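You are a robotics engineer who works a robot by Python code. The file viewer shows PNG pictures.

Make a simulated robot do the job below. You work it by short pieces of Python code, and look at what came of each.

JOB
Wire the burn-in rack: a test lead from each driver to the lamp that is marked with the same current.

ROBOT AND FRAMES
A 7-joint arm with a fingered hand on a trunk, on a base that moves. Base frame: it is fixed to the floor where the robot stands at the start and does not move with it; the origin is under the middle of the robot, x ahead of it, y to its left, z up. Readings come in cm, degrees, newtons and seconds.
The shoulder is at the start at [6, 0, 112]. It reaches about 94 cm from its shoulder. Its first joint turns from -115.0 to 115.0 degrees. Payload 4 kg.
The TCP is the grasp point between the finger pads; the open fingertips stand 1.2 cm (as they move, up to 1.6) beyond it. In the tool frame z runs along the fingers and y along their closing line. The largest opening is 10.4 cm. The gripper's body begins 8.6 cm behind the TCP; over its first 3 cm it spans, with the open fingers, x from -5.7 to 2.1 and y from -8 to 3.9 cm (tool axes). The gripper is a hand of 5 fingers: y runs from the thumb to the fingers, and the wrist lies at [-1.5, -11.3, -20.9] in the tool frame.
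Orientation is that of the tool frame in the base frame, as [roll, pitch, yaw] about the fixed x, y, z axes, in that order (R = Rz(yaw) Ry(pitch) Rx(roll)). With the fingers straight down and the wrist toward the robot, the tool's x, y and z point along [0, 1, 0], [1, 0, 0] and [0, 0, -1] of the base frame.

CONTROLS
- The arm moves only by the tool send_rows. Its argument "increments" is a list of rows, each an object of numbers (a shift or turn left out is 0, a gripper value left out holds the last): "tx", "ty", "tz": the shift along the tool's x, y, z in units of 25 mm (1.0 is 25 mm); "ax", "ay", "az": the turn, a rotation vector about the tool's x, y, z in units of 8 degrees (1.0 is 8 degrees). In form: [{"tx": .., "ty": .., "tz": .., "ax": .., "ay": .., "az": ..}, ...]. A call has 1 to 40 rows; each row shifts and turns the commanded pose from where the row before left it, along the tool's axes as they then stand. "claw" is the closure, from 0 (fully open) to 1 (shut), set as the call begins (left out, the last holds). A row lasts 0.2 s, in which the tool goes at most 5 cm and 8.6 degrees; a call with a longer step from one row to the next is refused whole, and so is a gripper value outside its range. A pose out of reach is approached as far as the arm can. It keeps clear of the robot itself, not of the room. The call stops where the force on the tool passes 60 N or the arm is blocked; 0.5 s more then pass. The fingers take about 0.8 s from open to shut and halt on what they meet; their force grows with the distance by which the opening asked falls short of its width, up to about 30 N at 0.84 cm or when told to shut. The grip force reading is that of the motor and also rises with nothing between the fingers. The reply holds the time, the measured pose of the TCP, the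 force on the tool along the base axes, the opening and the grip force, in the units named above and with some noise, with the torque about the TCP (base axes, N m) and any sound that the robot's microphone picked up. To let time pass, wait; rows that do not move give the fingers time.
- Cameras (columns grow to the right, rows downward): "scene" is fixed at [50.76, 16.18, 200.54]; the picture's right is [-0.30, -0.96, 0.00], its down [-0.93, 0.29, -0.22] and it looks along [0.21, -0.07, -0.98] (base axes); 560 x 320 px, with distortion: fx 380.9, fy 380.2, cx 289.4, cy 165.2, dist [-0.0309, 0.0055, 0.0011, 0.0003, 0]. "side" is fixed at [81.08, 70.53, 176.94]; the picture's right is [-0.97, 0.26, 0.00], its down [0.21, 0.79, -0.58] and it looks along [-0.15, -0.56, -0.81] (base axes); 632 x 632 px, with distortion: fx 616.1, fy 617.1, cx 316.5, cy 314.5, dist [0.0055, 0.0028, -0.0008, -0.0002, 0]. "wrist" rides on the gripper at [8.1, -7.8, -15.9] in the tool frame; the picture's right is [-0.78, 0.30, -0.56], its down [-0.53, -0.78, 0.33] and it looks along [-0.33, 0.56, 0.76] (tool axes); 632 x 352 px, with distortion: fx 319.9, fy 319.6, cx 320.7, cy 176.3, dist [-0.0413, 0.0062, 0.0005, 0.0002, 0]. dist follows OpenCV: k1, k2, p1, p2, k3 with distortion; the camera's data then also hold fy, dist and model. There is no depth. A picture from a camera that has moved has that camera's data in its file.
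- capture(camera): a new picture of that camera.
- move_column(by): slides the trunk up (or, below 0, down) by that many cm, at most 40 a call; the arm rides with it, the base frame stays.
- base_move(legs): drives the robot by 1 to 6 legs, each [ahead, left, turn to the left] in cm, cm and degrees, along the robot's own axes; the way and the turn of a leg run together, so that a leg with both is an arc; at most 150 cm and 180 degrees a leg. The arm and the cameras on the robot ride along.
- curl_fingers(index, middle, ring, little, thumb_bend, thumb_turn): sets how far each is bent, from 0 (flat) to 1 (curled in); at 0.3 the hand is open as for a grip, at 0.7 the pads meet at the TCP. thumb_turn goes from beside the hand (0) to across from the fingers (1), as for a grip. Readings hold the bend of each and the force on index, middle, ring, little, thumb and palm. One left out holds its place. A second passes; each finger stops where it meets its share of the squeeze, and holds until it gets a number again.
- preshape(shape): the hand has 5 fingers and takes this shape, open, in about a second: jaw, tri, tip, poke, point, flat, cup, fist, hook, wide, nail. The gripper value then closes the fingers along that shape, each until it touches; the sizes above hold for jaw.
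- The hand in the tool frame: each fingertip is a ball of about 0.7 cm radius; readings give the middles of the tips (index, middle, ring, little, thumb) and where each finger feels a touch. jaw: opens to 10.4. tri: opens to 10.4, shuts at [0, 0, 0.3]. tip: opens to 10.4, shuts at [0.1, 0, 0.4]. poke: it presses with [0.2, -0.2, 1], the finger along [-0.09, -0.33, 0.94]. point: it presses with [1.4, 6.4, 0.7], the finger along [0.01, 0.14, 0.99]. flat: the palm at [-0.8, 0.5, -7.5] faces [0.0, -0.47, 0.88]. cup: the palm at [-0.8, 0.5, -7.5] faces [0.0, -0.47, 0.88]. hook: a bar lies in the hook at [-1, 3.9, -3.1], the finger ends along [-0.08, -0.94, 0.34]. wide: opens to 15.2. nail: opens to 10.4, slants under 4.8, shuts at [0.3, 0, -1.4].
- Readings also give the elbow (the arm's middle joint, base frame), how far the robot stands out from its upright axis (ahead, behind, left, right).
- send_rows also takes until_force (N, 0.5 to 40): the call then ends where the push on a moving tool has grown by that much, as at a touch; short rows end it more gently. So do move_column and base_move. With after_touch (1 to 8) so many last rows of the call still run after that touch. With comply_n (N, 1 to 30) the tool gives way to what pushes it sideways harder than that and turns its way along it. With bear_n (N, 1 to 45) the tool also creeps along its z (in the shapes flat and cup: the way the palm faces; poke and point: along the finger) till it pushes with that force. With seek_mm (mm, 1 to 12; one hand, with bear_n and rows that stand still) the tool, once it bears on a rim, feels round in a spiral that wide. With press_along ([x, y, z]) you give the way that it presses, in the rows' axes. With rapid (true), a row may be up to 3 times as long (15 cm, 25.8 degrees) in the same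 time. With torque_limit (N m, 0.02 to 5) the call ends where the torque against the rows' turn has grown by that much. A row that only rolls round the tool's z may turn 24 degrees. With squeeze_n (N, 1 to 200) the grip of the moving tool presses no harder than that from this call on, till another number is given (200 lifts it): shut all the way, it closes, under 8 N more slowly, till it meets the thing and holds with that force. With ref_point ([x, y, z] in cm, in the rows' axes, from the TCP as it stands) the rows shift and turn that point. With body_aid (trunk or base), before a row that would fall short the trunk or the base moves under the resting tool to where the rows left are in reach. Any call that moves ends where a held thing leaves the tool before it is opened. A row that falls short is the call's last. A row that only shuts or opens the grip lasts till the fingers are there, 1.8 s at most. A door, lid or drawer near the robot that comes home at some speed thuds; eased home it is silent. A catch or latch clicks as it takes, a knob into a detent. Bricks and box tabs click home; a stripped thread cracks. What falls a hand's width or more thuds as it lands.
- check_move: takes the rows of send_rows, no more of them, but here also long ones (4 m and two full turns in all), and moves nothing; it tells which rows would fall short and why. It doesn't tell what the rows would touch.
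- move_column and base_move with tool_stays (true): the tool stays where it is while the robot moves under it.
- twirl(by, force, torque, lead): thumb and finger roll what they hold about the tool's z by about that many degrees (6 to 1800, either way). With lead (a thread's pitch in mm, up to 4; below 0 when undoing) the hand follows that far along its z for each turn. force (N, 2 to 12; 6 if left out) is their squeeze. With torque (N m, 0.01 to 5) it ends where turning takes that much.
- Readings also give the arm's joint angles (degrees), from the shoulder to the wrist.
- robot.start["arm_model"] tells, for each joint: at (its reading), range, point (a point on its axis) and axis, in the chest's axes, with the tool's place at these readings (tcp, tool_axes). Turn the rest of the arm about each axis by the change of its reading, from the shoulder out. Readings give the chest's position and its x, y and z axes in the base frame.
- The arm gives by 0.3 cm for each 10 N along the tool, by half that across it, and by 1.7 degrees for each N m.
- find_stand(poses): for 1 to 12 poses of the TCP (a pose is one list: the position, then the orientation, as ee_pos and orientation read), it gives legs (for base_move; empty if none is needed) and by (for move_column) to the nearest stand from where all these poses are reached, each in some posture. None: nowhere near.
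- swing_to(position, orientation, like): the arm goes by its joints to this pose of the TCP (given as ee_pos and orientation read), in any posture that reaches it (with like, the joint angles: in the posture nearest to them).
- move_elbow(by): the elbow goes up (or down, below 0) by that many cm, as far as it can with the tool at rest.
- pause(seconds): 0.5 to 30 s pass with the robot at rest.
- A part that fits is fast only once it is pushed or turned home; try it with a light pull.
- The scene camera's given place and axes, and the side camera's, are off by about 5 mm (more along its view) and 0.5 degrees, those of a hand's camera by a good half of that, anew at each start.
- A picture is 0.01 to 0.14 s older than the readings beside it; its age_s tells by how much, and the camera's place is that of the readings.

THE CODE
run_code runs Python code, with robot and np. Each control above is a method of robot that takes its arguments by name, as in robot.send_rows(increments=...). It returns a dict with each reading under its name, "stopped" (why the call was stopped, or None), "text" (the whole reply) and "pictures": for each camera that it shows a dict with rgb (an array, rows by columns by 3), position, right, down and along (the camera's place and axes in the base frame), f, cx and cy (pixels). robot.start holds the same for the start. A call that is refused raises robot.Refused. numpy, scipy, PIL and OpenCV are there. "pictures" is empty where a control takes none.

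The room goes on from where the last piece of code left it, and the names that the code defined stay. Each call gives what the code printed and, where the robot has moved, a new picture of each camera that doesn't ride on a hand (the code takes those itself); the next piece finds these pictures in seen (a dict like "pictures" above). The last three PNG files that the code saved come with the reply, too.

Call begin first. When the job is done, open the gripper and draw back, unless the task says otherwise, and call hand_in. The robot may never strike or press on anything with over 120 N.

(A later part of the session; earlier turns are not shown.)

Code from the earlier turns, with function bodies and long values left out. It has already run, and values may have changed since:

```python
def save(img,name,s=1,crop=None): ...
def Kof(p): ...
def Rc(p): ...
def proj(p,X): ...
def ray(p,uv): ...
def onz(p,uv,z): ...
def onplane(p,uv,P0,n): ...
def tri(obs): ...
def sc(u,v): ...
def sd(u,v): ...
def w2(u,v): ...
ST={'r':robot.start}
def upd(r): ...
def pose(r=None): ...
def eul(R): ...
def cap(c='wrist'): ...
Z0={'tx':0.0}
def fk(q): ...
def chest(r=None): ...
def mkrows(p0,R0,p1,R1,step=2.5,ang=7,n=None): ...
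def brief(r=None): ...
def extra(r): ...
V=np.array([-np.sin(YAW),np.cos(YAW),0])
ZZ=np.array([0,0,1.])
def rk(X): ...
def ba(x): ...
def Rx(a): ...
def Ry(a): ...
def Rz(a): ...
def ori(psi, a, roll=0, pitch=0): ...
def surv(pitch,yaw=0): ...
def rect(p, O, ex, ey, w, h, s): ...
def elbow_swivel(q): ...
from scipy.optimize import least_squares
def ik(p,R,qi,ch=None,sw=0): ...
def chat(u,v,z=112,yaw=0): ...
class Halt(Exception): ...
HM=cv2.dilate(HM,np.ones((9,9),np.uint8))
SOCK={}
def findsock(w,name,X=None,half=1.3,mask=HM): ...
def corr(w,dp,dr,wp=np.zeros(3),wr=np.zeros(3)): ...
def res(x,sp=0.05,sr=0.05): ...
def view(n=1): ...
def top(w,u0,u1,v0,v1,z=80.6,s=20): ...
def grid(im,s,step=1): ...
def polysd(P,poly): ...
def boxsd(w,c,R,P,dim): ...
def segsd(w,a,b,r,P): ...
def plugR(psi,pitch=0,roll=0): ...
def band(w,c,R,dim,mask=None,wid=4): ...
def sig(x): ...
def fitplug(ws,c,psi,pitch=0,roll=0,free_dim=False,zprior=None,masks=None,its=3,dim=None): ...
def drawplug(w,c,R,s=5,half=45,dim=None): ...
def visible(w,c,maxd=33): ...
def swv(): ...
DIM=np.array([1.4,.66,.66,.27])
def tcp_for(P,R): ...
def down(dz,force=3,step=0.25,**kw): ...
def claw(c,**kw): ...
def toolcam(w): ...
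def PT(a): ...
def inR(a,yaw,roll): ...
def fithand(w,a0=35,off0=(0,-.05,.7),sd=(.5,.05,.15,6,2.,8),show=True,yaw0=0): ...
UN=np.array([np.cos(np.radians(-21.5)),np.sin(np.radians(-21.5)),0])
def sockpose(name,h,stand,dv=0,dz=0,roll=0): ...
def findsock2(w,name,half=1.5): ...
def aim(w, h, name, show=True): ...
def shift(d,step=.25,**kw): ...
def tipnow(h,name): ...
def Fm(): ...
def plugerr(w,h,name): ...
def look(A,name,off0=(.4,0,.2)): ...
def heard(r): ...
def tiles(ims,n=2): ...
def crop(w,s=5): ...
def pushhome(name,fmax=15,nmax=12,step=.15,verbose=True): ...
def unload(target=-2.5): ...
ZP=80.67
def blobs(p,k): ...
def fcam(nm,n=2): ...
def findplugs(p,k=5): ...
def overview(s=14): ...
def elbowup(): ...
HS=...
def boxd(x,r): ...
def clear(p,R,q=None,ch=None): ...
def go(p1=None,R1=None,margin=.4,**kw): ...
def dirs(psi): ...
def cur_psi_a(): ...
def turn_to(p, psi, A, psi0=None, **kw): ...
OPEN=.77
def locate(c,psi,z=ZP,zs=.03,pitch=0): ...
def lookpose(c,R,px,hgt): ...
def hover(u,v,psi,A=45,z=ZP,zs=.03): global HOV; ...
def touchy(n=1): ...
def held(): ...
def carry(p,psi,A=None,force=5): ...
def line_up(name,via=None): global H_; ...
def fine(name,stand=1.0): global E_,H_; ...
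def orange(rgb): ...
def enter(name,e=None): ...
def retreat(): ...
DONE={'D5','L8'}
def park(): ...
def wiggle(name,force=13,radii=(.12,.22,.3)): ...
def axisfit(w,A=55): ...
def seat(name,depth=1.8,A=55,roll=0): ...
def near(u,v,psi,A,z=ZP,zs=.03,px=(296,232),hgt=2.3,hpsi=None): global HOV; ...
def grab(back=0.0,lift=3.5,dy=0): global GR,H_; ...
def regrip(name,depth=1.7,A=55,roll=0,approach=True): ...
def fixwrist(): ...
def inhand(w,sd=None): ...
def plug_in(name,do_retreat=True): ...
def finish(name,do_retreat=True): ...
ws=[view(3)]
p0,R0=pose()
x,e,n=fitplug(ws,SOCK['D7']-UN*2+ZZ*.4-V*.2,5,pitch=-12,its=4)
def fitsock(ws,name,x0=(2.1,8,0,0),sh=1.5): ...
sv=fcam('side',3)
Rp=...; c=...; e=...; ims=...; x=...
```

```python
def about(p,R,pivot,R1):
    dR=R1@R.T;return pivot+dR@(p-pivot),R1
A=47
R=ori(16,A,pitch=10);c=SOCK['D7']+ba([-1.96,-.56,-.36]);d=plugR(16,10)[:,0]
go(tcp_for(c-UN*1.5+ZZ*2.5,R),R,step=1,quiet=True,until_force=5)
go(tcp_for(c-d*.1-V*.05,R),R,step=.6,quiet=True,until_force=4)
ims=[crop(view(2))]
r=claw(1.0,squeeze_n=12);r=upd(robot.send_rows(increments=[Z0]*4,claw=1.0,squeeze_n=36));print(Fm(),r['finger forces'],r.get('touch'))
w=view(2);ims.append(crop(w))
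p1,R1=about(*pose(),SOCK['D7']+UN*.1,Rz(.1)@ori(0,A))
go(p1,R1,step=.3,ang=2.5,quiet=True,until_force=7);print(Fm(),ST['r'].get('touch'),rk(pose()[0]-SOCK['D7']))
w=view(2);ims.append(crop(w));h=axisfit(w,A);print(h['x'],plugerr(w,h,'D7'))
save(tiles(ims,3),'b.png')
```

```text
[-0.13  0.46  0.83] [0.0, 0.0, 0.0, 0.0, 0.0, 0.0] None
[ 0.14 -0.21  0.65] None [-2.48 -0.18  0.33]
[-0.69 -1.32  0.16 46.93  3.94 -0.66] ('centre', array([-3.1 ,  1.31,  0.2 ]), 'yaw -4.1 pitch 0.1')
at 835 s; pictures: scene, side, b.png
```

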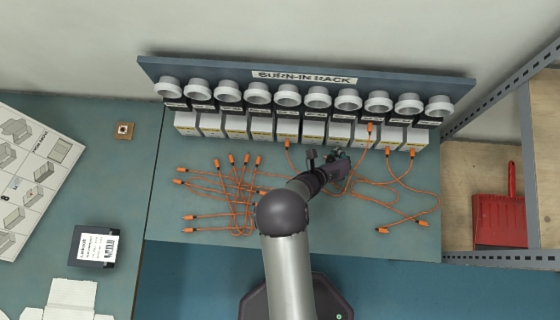

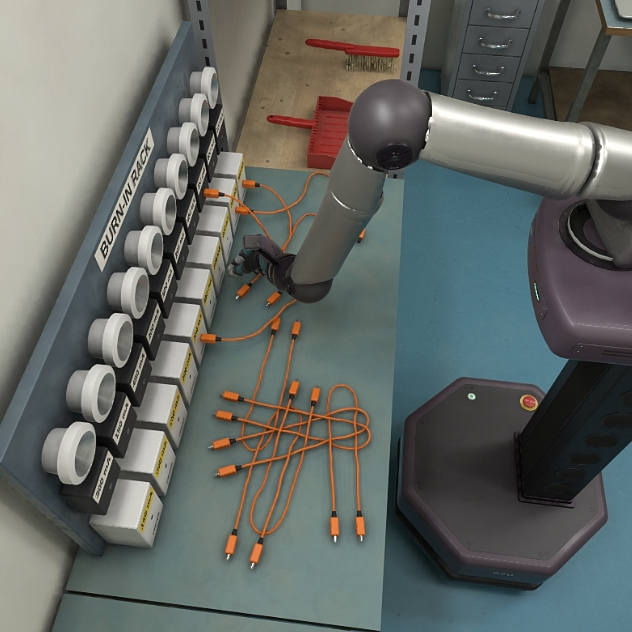

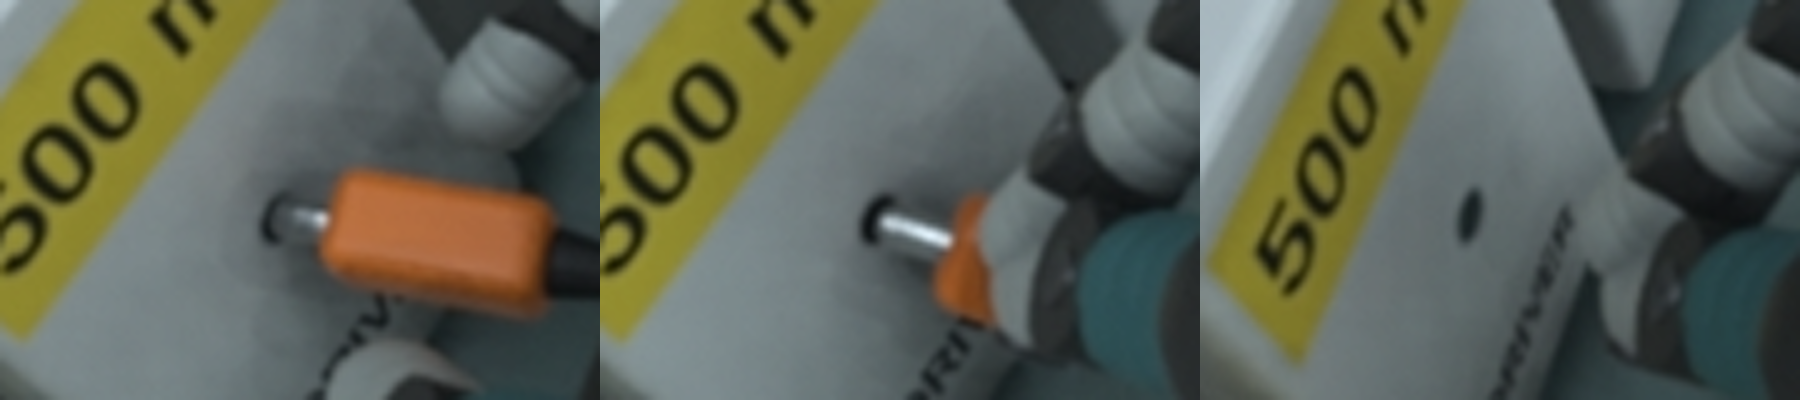

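```python
claw(OPEN)
go(ba([69,23,88]),ori(25,42),step=1,fix=False,quiet=True,until_force=5)
w=view(3);save(w,'w.png',2);save(top(w,62,78,14,34,ZP,40),'a.png')
print([tuple(float(k) for k in np.round(t,1)) for t in findplugs(fcam('side')) if t[1]<34])
```

```text
[(60.9, 31.8, -93.4), (65.0, 31.1, -83.5), (66.2, 25.3, 60.6), (72.3, 24.2, 66.6), (76.8, -5.6, -14.8)]
at 842 s; pictures: scene, side, w.png, a.png
```

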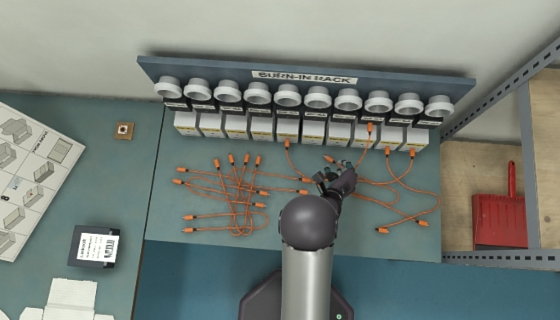

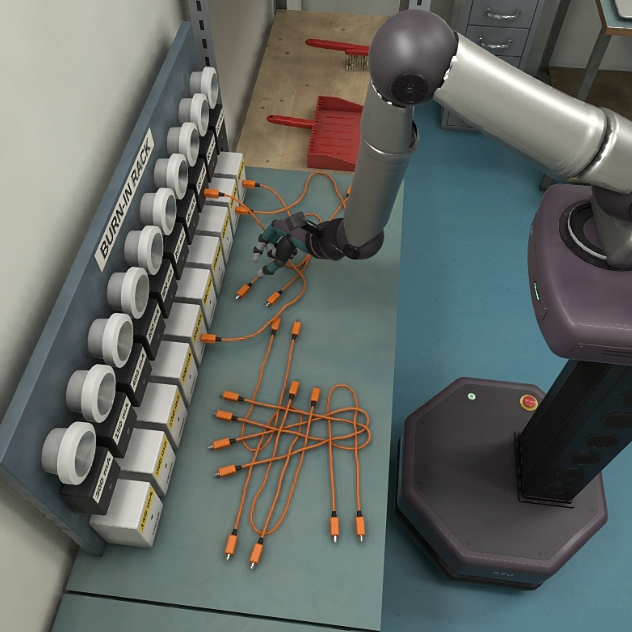

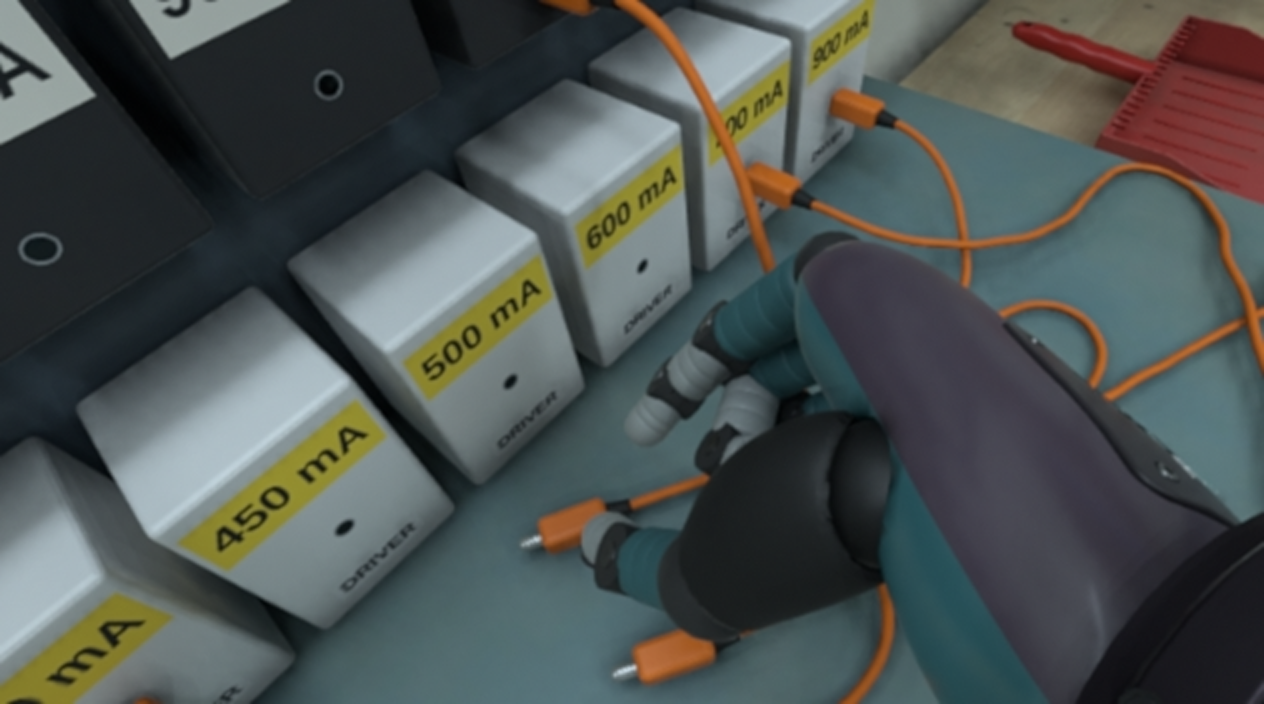

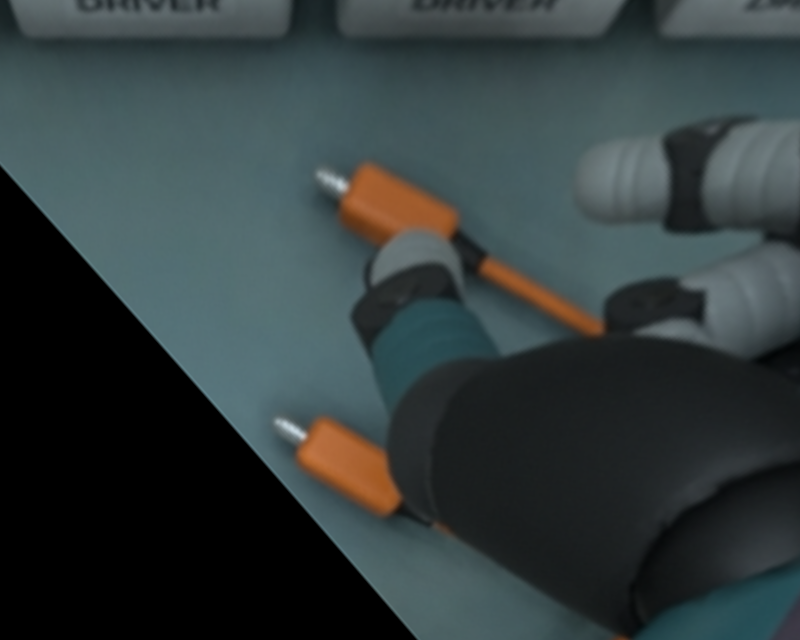

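```python
SQ=28
go(ba([70,26,86]),ori(59,40),step=1,fix=False,quiet=True,until_force=5)
near(72.5,24.1,60,40,px=(300,236),hgt=2.0)
grab()
line_up('D7',via=[[70,30,86.5,50],[70,28,87,10]])
```

```text
look [72.42 24.19 80.67 60.5  -1.46 -1.76] 0.1 [506] F [-0.11 -0.35  0.33]
 look [72.36 24.11 80.67 60.38 -1.71 -1.44] 0.1 [503] F [0.08 0.01 0.18]
t849 p[74.49, -4.65, 83.08] o[-180.0, -39.9, 38.5] F[0.08, -0.02, 0.18] gap2.34 gf0.0 q[14, 73, -6, 95, -36, -44, 70] stop:None -7 (np.float64(3.056410657644372), 'drivers', 11)
 down z 81.25 [0.0, 0.0, 0.0, 0.0, 0.0, 0.1] None
 shut 0.6 28.3 [26.7, 0.0, 0.1, 0.0, 26.8, 0.0] [[0.08, 0.51, 0.45], None, None, None, [-0.02, -0.84, 0.27]]
 held [-0.03 -0.23  0.63 39.98 -6.82 -1.39] 0.16 w0 0.61 gf 28.3 F [-0.26 -0.23 -0.35] [[0.13, 0.51, 0.41], None, None, None, [0.04, -0.77, 0.24]]
 a [-0.02 -0.19  0.63 40.15 -8.44 -1.17] 0.16 F [-0.01  0.08 -0.03]
 b [-0.03 -0.19  0.63 40.14 -9.03 -1.13] 0.16
  (poor fit 0.17, keep last) [ -0.03  -0.18   0.62  39.86 -10.37  -1.7 ]
 c [-0.03 -0.19  0.63 40.14 -9.03 -1.13] 0.16 aim [1.13 0.19 0.13] 0.96 [-1.94  1.99] F [0.05 0.21 0.12] t875 p[76.59, -6.62, 85.22] o[179.9, -40.0, -30.6] F[0.12, 0.18, 0.12] gap0.48 gf28.0 q[-8, 71, -1, 87, 84, -46, 27] stop:None -1
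at 875 s; pictures: scene, side, b.png, a.png, w.png
```

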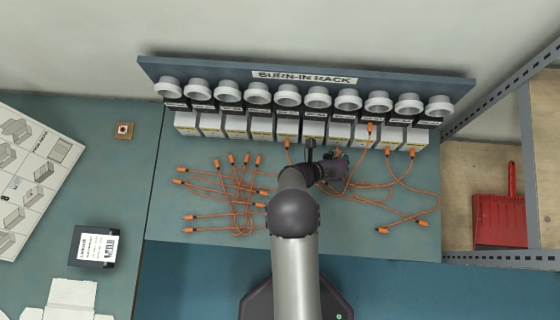

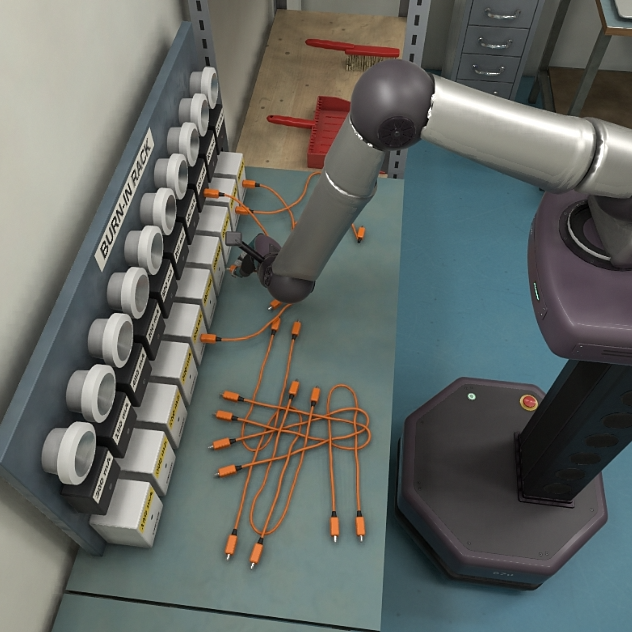

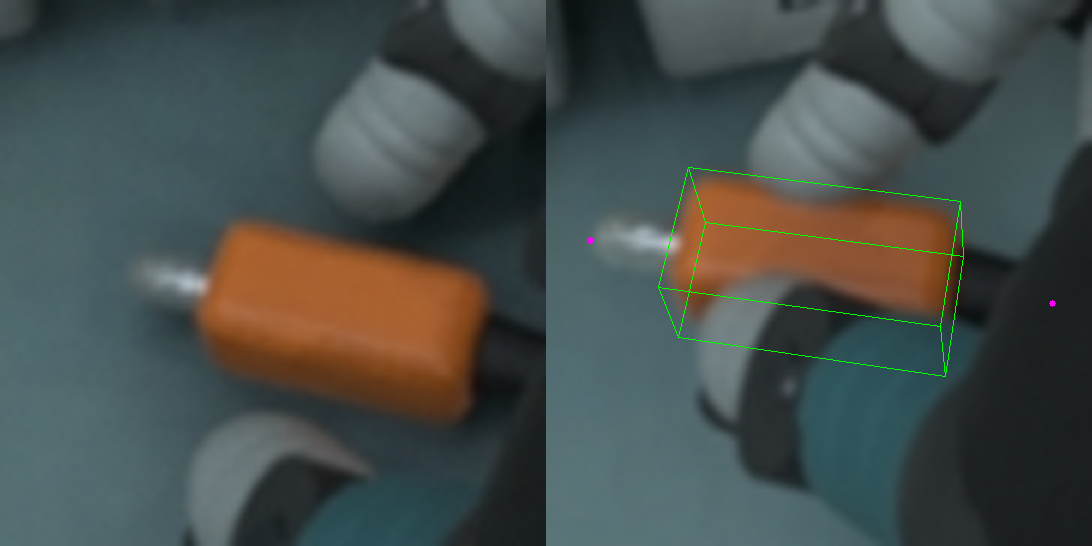

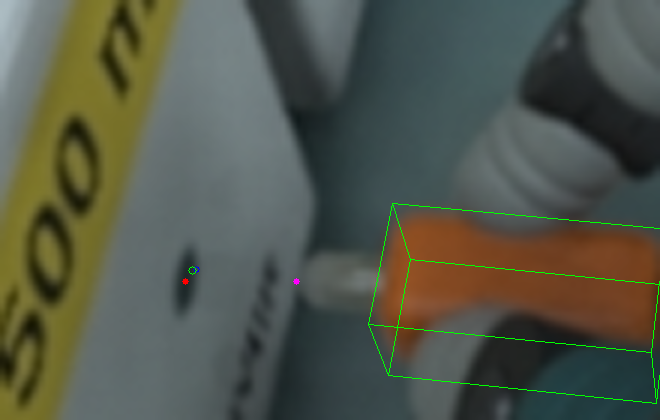

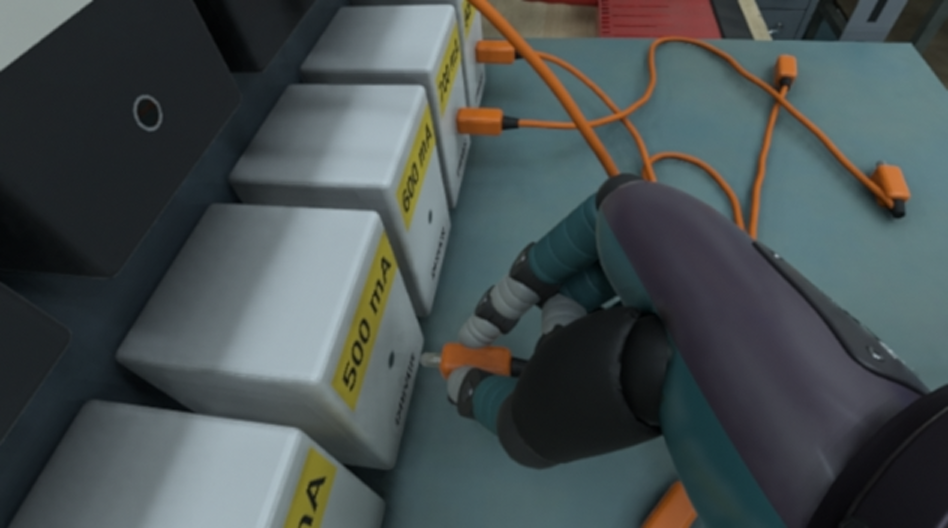

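```python
SQ=15
r=upd(robot.send_rows(increments=[Z0]*4,claw=1.0,squeeze_n=SQ));print(r['finger forces'],r.get('touch'))
fine('D7')
def first_push(name):
    im0=aim(view(1),H_,name)[3];u0=tipnow(H_,name)[0]+E_[0]
    depth,F=enter(name)
    if depth<.3: wiggle(name,force=4.5,radii=(.08,))
    w=view(2);h=inhand(w,sd=(.5,.1,.1,5,5,5));im1=aim(w,h,name)[3]
    depth=tipnow(H_,name)[0]-u0-(H_['x'][0]-h['x'][0]);print(' in',h['x'],'depth %.2f'%depth)
    save(np.hstack([im0,im1]),'a.png')
    if depth<.25 or abs(h['x'][3]-H_['x'][3])>8 or abs(h['x'][4]-H_['x'][4])>8: raise Halt('pin may be off the hole')
    snap,F=pushhome(name,fmax=8,nmax=7)
    w=view(2);h=inhand(w,sd=(.5,.1,.1,5,5,5));im2=aim(w,h,name)[3]
    depth=tipnow(H_,name)[0]-u0-(H_['x'][0]-h['x'][0]);print(' in',h['x'],'depth %.2f'%depth,*plugerr(w,h,name))
    save(np.hstack([im0,im1,im2]),'a.png');return depth
first_push('D7')
```

```text
[15.6, 0.1, 0.0, 0.0, 15.4, 0.1] [[0.1, 0.35, 0.39], None, None, None, [0.0, -0.95, 0.25]]
 b [ 0.06 -0.37  0.63 38.91 -6.72 -4.61] 0.14
 c [ 0.04 -0.4   0.63 39.18 -4.95 -3.68] 0.14 aim [1.21 0.19 0.06] 0.95 [-3.55  2.28] F [ 0.01 -0.15  0.24] t878 p[76.35, -6.74, 85.21] o[180.0, -39.0, -28.1] F[-0.05, -0.14, 0.24] gap0.57 gf14.9 q[-7, 70, -2, 88, 82, -44, 27] stop:None -1
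 enter depth 0.41 [ 0.61  0.02 -0.12] F [-2.57 -0.29  0.43] [] 
 in [-0.1  -0.38  0.64 41.74 -8.65 -0.57] depth 0.27
 push [(-3.7, -0.6, 0.4, -1.78), (-5.3, -0.4, 0.8, -1.64), (-7.5, -0.9, 1.5, -1.6), (-8.2, -0.5, 1.6, -1.53)]
 in [-0.13 -0.29  0.63 41.41 -7.87 -0.2 ] depth 0.57 centre [-1.64 -0.01  0.01] yaw 1.4 pitch -2.6
at 889 s; pictures: scene, side, w.png, a.png
```

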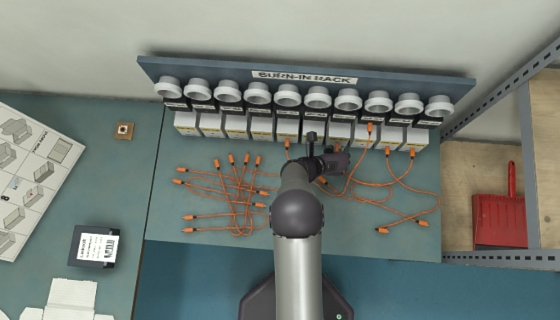

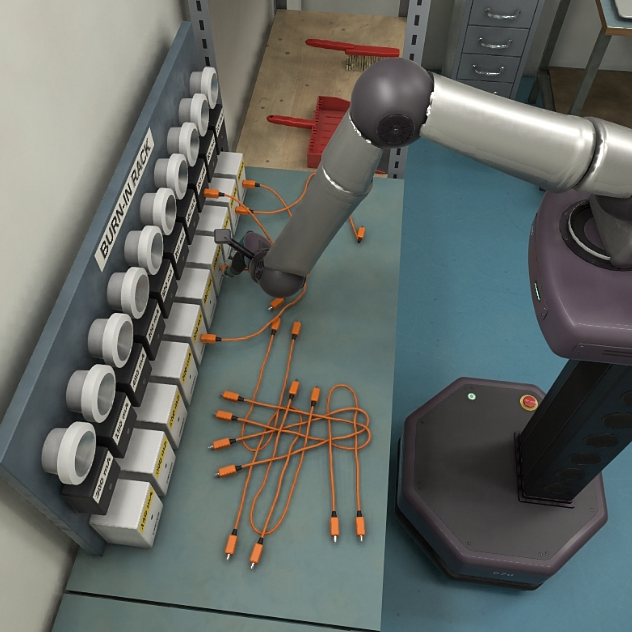

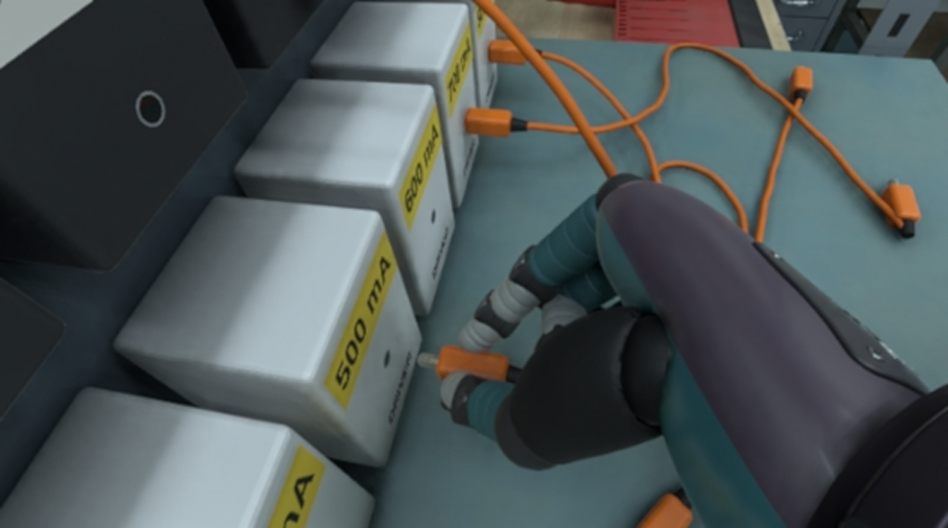

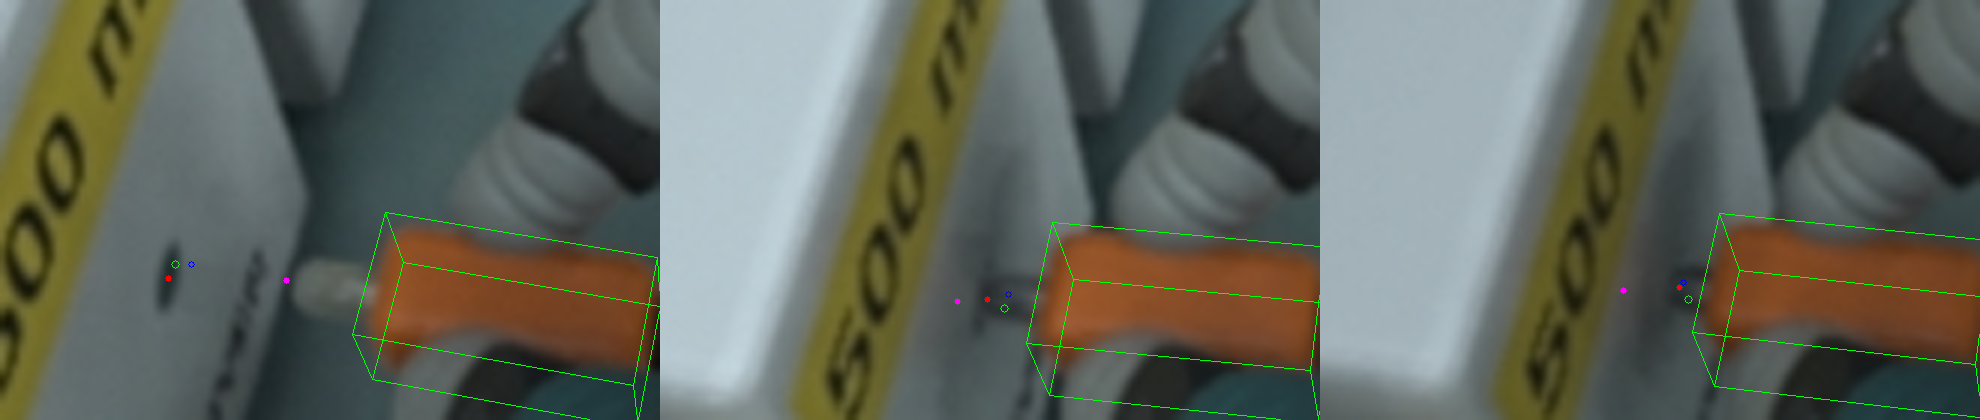

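```python
def worldyaw(A=55):
    w=view(2);h=fithand(w,a0=A,off0=(.4,touchy() or -.1,.3),sd=(.5,.2,.15,1.5,10,6))
    d=rk(w['tR']@h['R'][:,0]);return np.degrees(np.arctan2(d[1],d[0])),h,w
def straighten(name,A=55):
    for k in range(3):
        yaw,h,w=worldyaw(A);print('  yaw %.1f rms %.2f'%(yaw,h['rms']),h['x'],rk(ST['r']['mean force']),ST['r'].get('touch'))
        if abs(yaw)<2 or h['rms']>.2: break
        yaw=np.clip(yaw,-7,7)
        p1,R1=about(*pose(),SOCK[name],Rz(-yaw)@pose()[1]);go(p1,R1,step=.15,ang=2,quiet=True,fix=False)
    return w
def seat(name,depth=1.8,A=55,roll=0):
    ims=[]
    w=regrip(name,depth,A,roll,approach=False);ims.append(crop(w))
    if not held(): raise Halt('regrip missed')
    ims.append(crop(straighten(name,A)))
    snap,F=pushhome(name,fmax=12,nmax=16)
    for k in range(2):
        if snap: break
        snap=wiggle(name,force=13+k,radii=(.1+.04*k,))
        if not snap:
            unload(-4);ims.append(crop(straighten(name,A)))
    ims.append(crop(view(2)))
    if snap: unload();claw(.74);ims.append(crop(view(2)))
    save(tiles(ims,4),'b.png');print(name,'SNAP' if snap else 'no snap, still holding');return snap
def regrip(name,depth=1.7,A=55,roll=0,approach=True):
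    R=Rz(.1)@ori(0,A,roll);c=SOCK[name]-UN*depth
    if approach: go(tcp_for(c-UN*1.5+ZZ*2.5,R),R,step=1.5,quiet=True)
    go(tcp_for(c-UN*.1-V*.1-ZZ*.08,R),R,step=.7,quiet=True)
    w=view(1)
    r=upd(robot.send_rows(increments=[Z0]*8,claw=1.0,squeeze_n=24));F=Fm()
    print(' regrip gap',r['finger_gap'],'gf',r['grasp_force'],F,r.get('touch'))
    return w
if finish('D7'):
    park();PLS=overview()
```

```text
regrip gap 0.25 gf 24.2 [-0.81 -2.29  0.25] [[0.03, 0.56, 0.52], None, None, None, [0.02, -0.69, 0.34]]
  yaw 0.3 rms 0.08 [ 0.71 -0.14  0.27 54.13 -0.65 -2.71] [-0.65 -2.08  0.04] [[0.14, 0.61, 0.45], None, None, None, [0.03, -0.78, 0.27]]
 push [(-3.8, -2.0, -0.1, -2.3), (-5.4, -2.6, 0.1, -2.27), (-7.9, -2.5, 0.0, -2.26), (-9.9, -2.2, 0.7, -2.24), (-12.0, -3.2, 1.4, -2.19)]
 wiggle 0.1 [-12.63  -1.78   3.5 ] [-1.83 -0.29 -0.06] ['heard: snap'] None
D7 SNAP
0:(61.2,72.6,81) 1:(65.2,71.8,88) 2:(50.1,67.3,98) 3:(46.2,66.8,100) 4:(68.2,60.6,21) 5:(70.0,56.1,23) 6:(70.7,50.9,-7) 7:(70.2,47.1,-10) 8:(55.7,45.2,-96) 9:(59.5,44.3,-98) 10:(76.8,35.9,-6) 11:(60.9,31.8,-93) 12:(65.0,31.1,-86) 13:(65.3,26.3,60) 14:(76.7,19.2,-6) 15:(76.8,-5.6,-11) 16:(53.9,-6.3,-99)
at 930 s; pictures: scene, side, ov.png
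```

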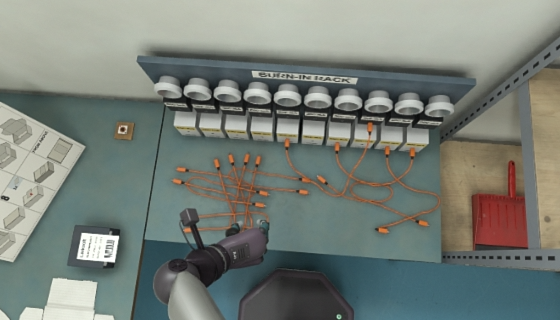

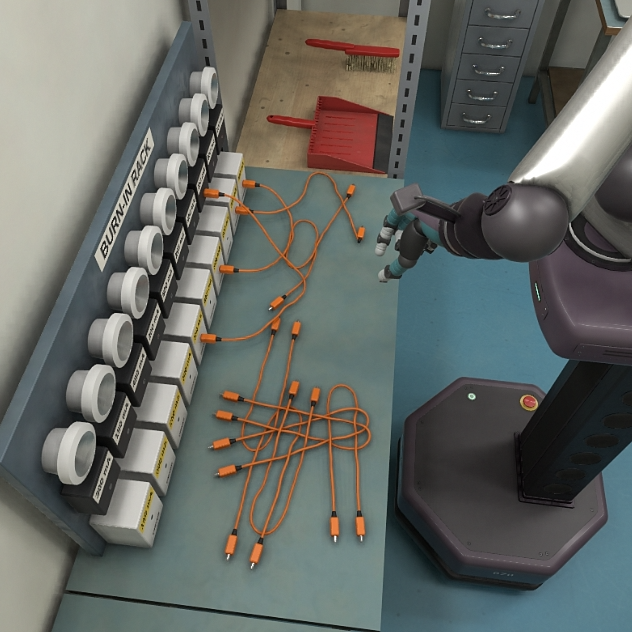

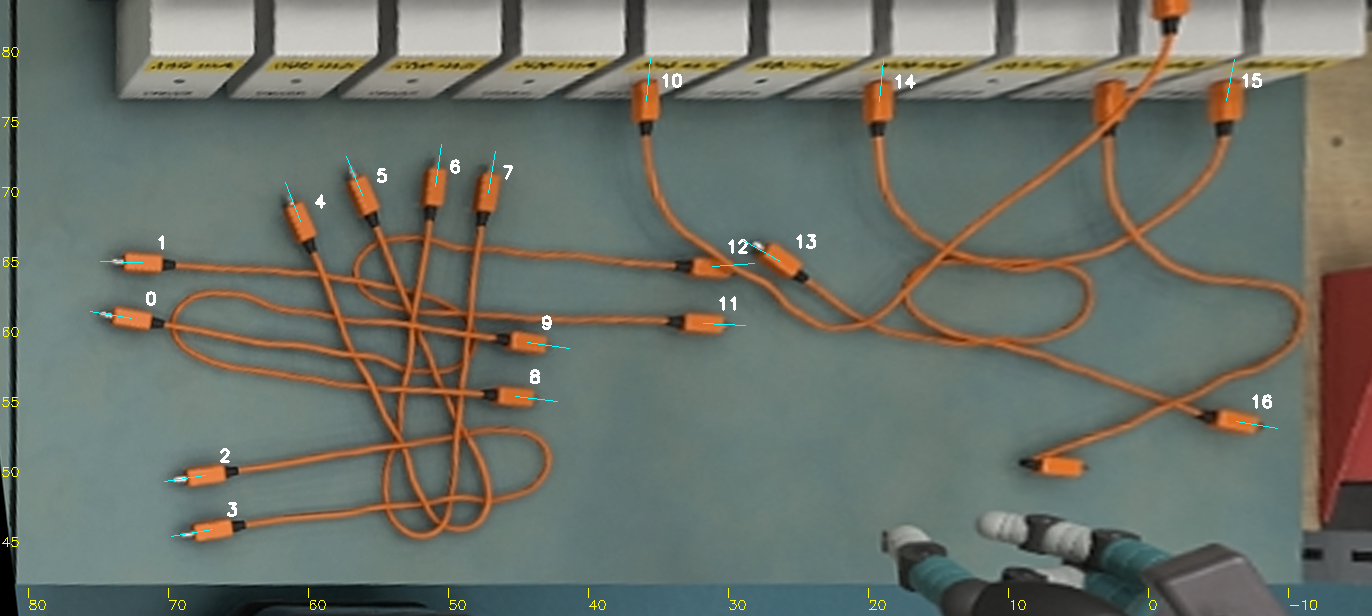

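```python
def first_push(name):
    im0=aim(view(1),H_,name)[3];u0=tipnow(H_,name)[0]+E_[0]
    depth,F=enter(name)
    if depth<.3: wiggle(name,force=4.5,radii=(.08,))
    w=view(2);h=inhand(w,sd=(.5,.1,.1,5,5,5));im1=aim(w,h,name)[3]
    depth=tipnow(H_,name)[0]-u0-(H_['x'][0]-h['x'][0]);print(' in',h['x'],'depth %.2f'%depth)
    save(np.hstack([im0,im1]),'a.png')
    if depth<.2 or (h['rms']<.2 and (abs(h['x'][3]-H_['x'][3])>8 or abs(h['x'][4]-H_['x'][4])>8)): raise Halt('pin may be off the hole')
    snap,F=pushhome(name,fmax=8,nmax=7)
    w=view(2);h=inhand(w,sd=(.5,.1,.1,5,5,5));im2=aim(w,h,name)[3]
    depth=tipnow(H_,name)[0]-u0-(H_['x'][0]-h['x'][0]);print(' in',h['x'],'depth %.2f'%depth,*plugerr(w,h,name))
    save(np.hstack([im0,im1,im2]),'a.png');return depth
def plug_in(name,do_retreat=True):
    d=first_push(name)
    if d<.45: raise Halt('too shallow to let go')
    return finish(name,do_retreat)
claw(.78)
turn_to(ba([58,33,98]),-90,35);elbowup();print(brief())
go(ba([60,33,87]),fix=False,quiet=True,step=1.5,until_force=5)
near(60.9,31.8,-93,35,px=(300,236),hgt=2.0)
grab()
```

```text
t937 p[65.9, 9.24, 97.94] o[-179.7, -35.4, -111.7] F[0.5, -1.3, 0.0] gap2.24 gf0.0 q[-9, 63, 14, 71, 155, -96, 42] stop:None
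 look [ 61.22  31.83  80.67 -95.36  -2.54  -1.58] 0.09 [454] F [ 0.08 -0.2   0.31]
Traceback (most recent call last):
  File "code70", line 21, in <module>
    near(60.9,31.8,-93,35,px=(300,236),hgt=2.0)
    ~~~~^^^^^^^^^^^^^^^^^^^^^^^^^^^^^^^^^^^^^^^
  File "code51", line 21, in near
    go(lookpose(c,R,px,hgt),R,quiet=True,step=1,until_force=5,fix=False)
    ~~^^^^^^^^^^^^^^^^^^^^^^^^^^^^^^^^^^^^^^^^^^^^^^^^^^^^^^^^^^^^^^^^^^
  File "code34", line 27, in go
    if c[0]<min(margin,c0-.1): raise Halt('clearance %s at step %d/%d %s'%(c,i,n,rk(p)))
                               ^^^^^^^^^^^^^^^^^^^^^^^^^^^^^^^^^^^^^^^^^^^^^^^^^^^^^^^^^
Halt: clearance (np.float64(0.11493136522321645), 'lamps', 2) at step 1/1 [62.   33.14 82.94]
at 944 s; pictures: scene, side, w.png
```

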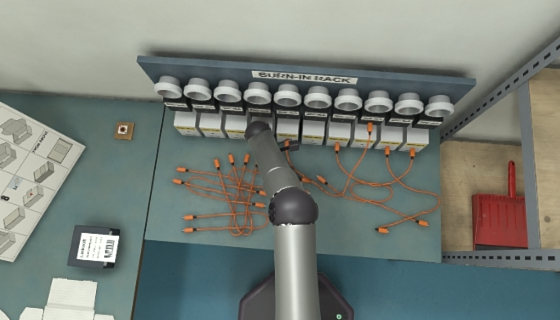

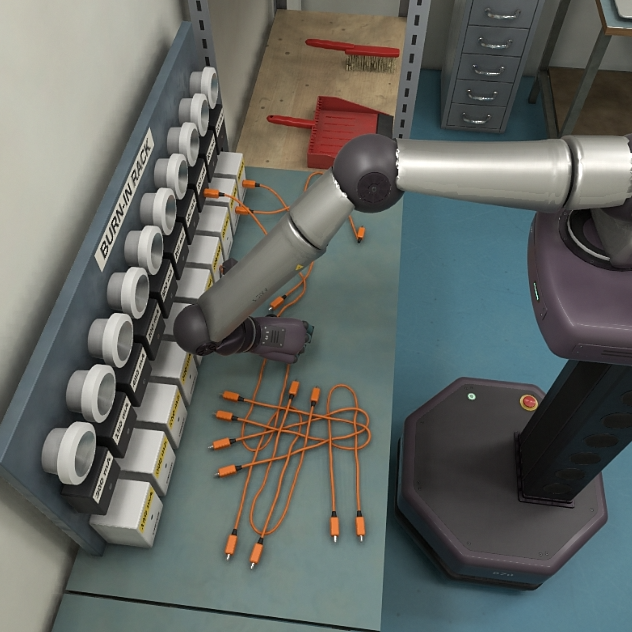

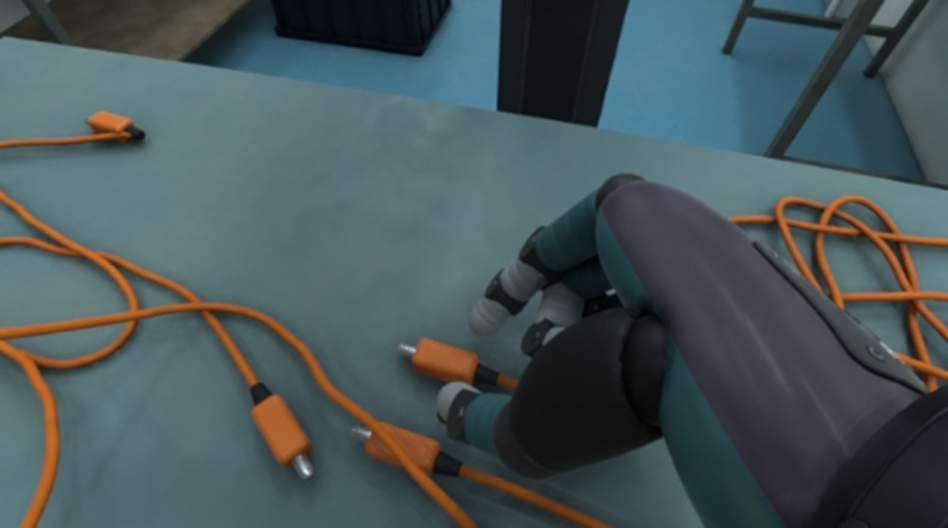

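```python
HS[2]=((-1.5,-11.3,-20.9),4.4)
def clear(p,R,q=None,ch=None):
    out=[(*boxd(rk(p+R@np.array(c)),r),i) for i,(c,r) in enumerate(HS)]
    if q is not None:
        cp,cR=ch or chest();pts=fk(q)[2]@cR.T+cp
        for t in np.linspace(0,1,6): out.append((*boxd(rk(pts[3]*(1-t)+pts[5]*t),6-1.6*t),'arm%.1f'%t))
    return min(out,key=lambda t:t[0])
HOV=dict(c=ba([61.15,31.83,ZP]),psi=-93.5,A=35,pitch=0)
grab()
carry(ba([57,24,85]),-85,force=4)
carry(ba([55,14,86]),-60,force=4)
print(brief(),Fm());PLS=overview()
```

```text
down z 81.2 [0.0, 0.0, 0.1, 0.2, 0.2, 0.0] [None, None, None, None, [-0.55, -2.44, 0.83]]
 shut 0.59 15.3 [14.2, 0.1, 0.1, 0.0, 14.7, 0.1] [[0.21, 0.6, 0.4], None, None, None, [0.02, -0.7, 0.27]]
 held [ 0.41 -0.15  0.55 35.64 -6.2  -3.23] 0.1 w0 0.54 gf 14.4 F [ 0.25 -0.35 -0.32] [[0.2, 0.58, 0.47], None, None, None, [0.09, -0.7, 0.25]]
t963 p[56.21, -7.02, 86.01] o[-179.9, -35.1, -81.8] F[0.6, 1.0, -0.8] gap0.53 gf15.5 q[6, 67, 10, 95, 117, -64, 34] stop:None [-0.06  0.53 -0.24]
0:(61.2,67.4,90) 1:(46.2,66.8,102) 2:(50.4,66.0,103) 3:(65.0,62.7,77) 4:(67.1,58.5,56) 5:(68.2,50.9,37) 6:(68.1,47.7,48) 7:(54.5,43.4,-40) 8:(66.6,43.3,44) 9:(56.6,41.4,-108) 10:(76.8,35.9,-6) 11:(76.7,19.2,-6) 12:(76.8,-5.6,-15)
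at 964 s; pictures: scene, side, b.png, ov.png
```

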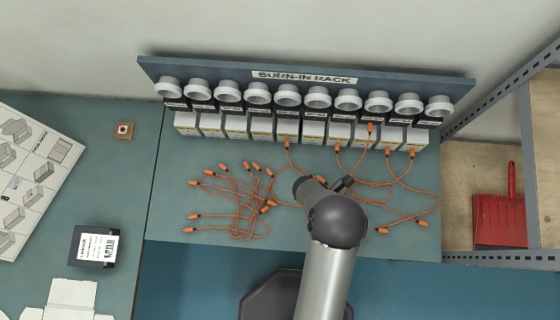

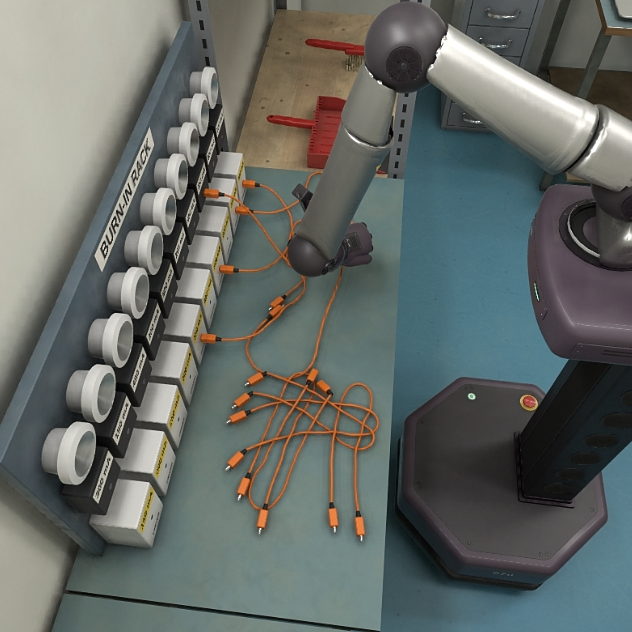

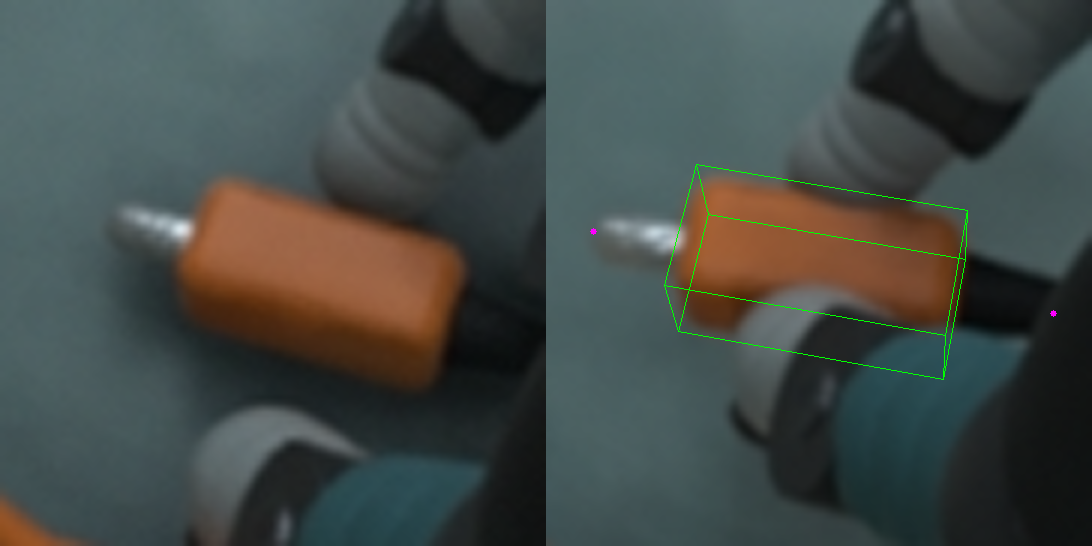

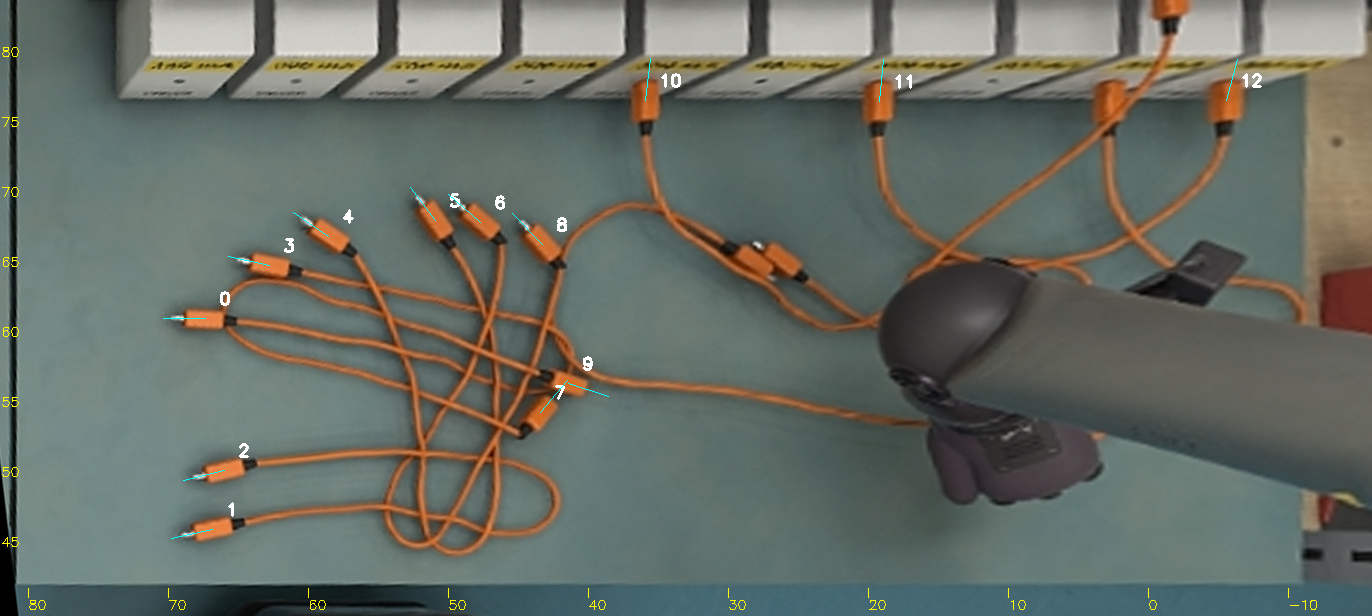

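```python
carry(ba([58,8,88]),-20,force=4)
carry(ba([63,6.5,88]),0,force=4)
carry(ba([68.5,7.5,88]),0,force=4);elbowup()
w=view(2);H_=inhand(w);print(H_['x'],H_['rms'],rk(ST['r']['mean force']));w1=w
carry(ba([69.5,14.2,87]),0,force=4)
w=view(2);H_=inhand(w);print(H_['x'],H_['rms'],rk(ST['r']['mean force']))
save(np.vstack([w1['rgb'],w['rgb']]),'w.png',1.5)
```

```text
(poor fit 0.17, keep last) [ 0.35 -0.26  0.54 33.28 -1.63 -5.47]
[ 0.41 -0.15  0.55 35.64 -6.2  -3.23] 0.10040712946562723 [ 0.    0.48 -0.05]
  (poor fit 0.23, keep last) [ 0.38 -0.41  0.36 34.25 -0.78 23.24]
[ 0.41 -0.15  0.55 35.64 -6.2  -3.23] 0.10040712946562723 [-0.33  0.12  0.15]
at 979 s; pictures: scene, side, w.png
```

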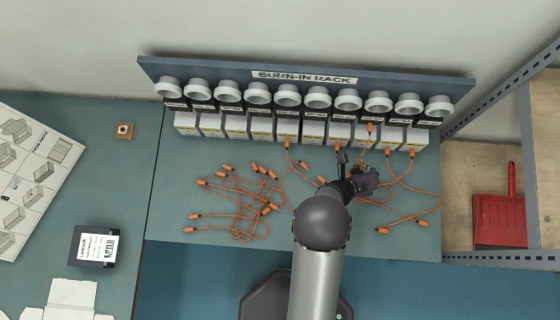

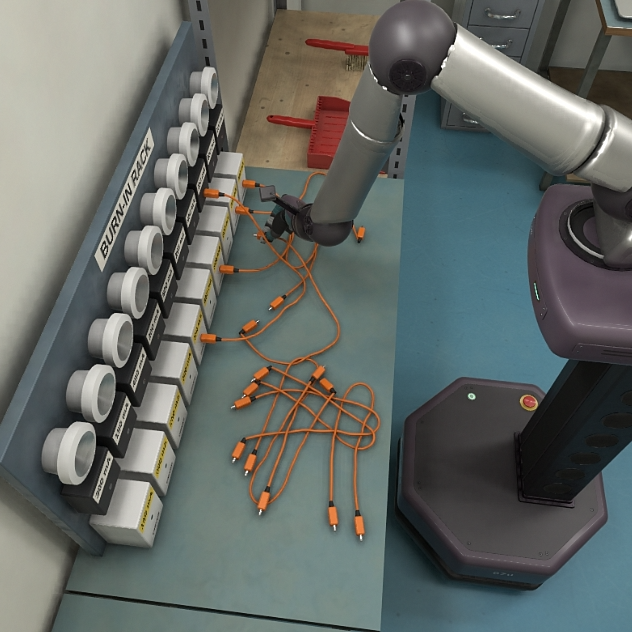

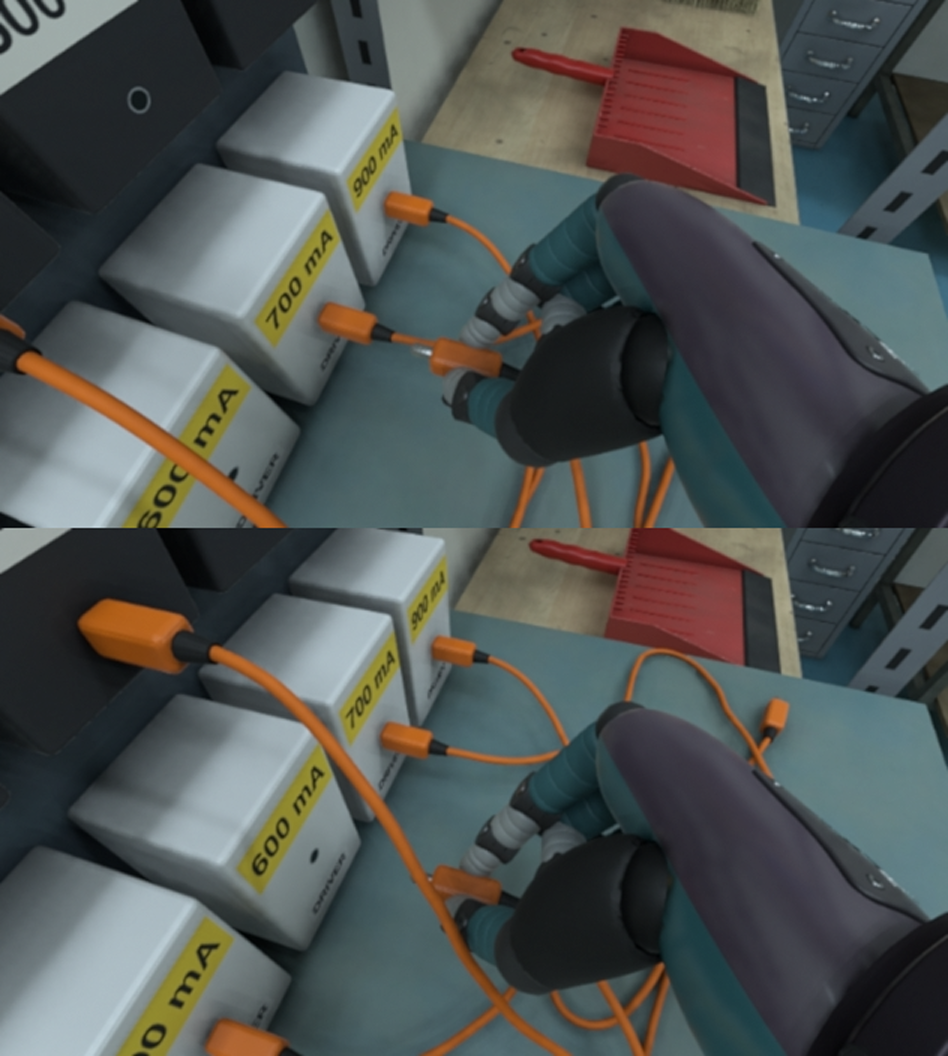

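```python
GR.pop('best');H_=inhand(w1);GR['best']=H_
p,R=sockpose('D8',H_,3.5,dv=-1.5);go(p,R,step=.8,ang=4,quiet=True,until_force=4,fix=False)
w1=view(3);h1=fithand(w1,a0=35,off0=(.35,touchy(),GR['w']),sd=(.5,.06,.05,2.5,4,5));print(h1['x'],h1['rms'],rk(ST['r']['mean force']))
p,R=sockpose('D8',H_,1.5);go(p,R,step=.6,ang=4,quiet=True,until_force=4,fix=False)
w=view(3);h=fithand(w,a0=35,off0=(.35,touchy(),GR['w']),sd=(.5,.06,.05,2.5,4,5));print(h['x'],h['rms'],rk(ST['r']['mean force']))
save(np.vstack([w1['rgb'],w['rgb']]),'w.png',1.5);save(np.hstack([h1['im'],h['im']]),'a.png')
```

```text
[ 0.44 -0.25  0.52 33.16 -0.56 -6.25] 0.2616962567632812 [ 0.01  0.33 -0.01]
[ 0.37 -0.24  0.56 35.49  0.83  4.48] 0.22991322222364954 [-0.4   0.2   0.09]
at 983 s; pictures: scene, side, w.png, a.png
```

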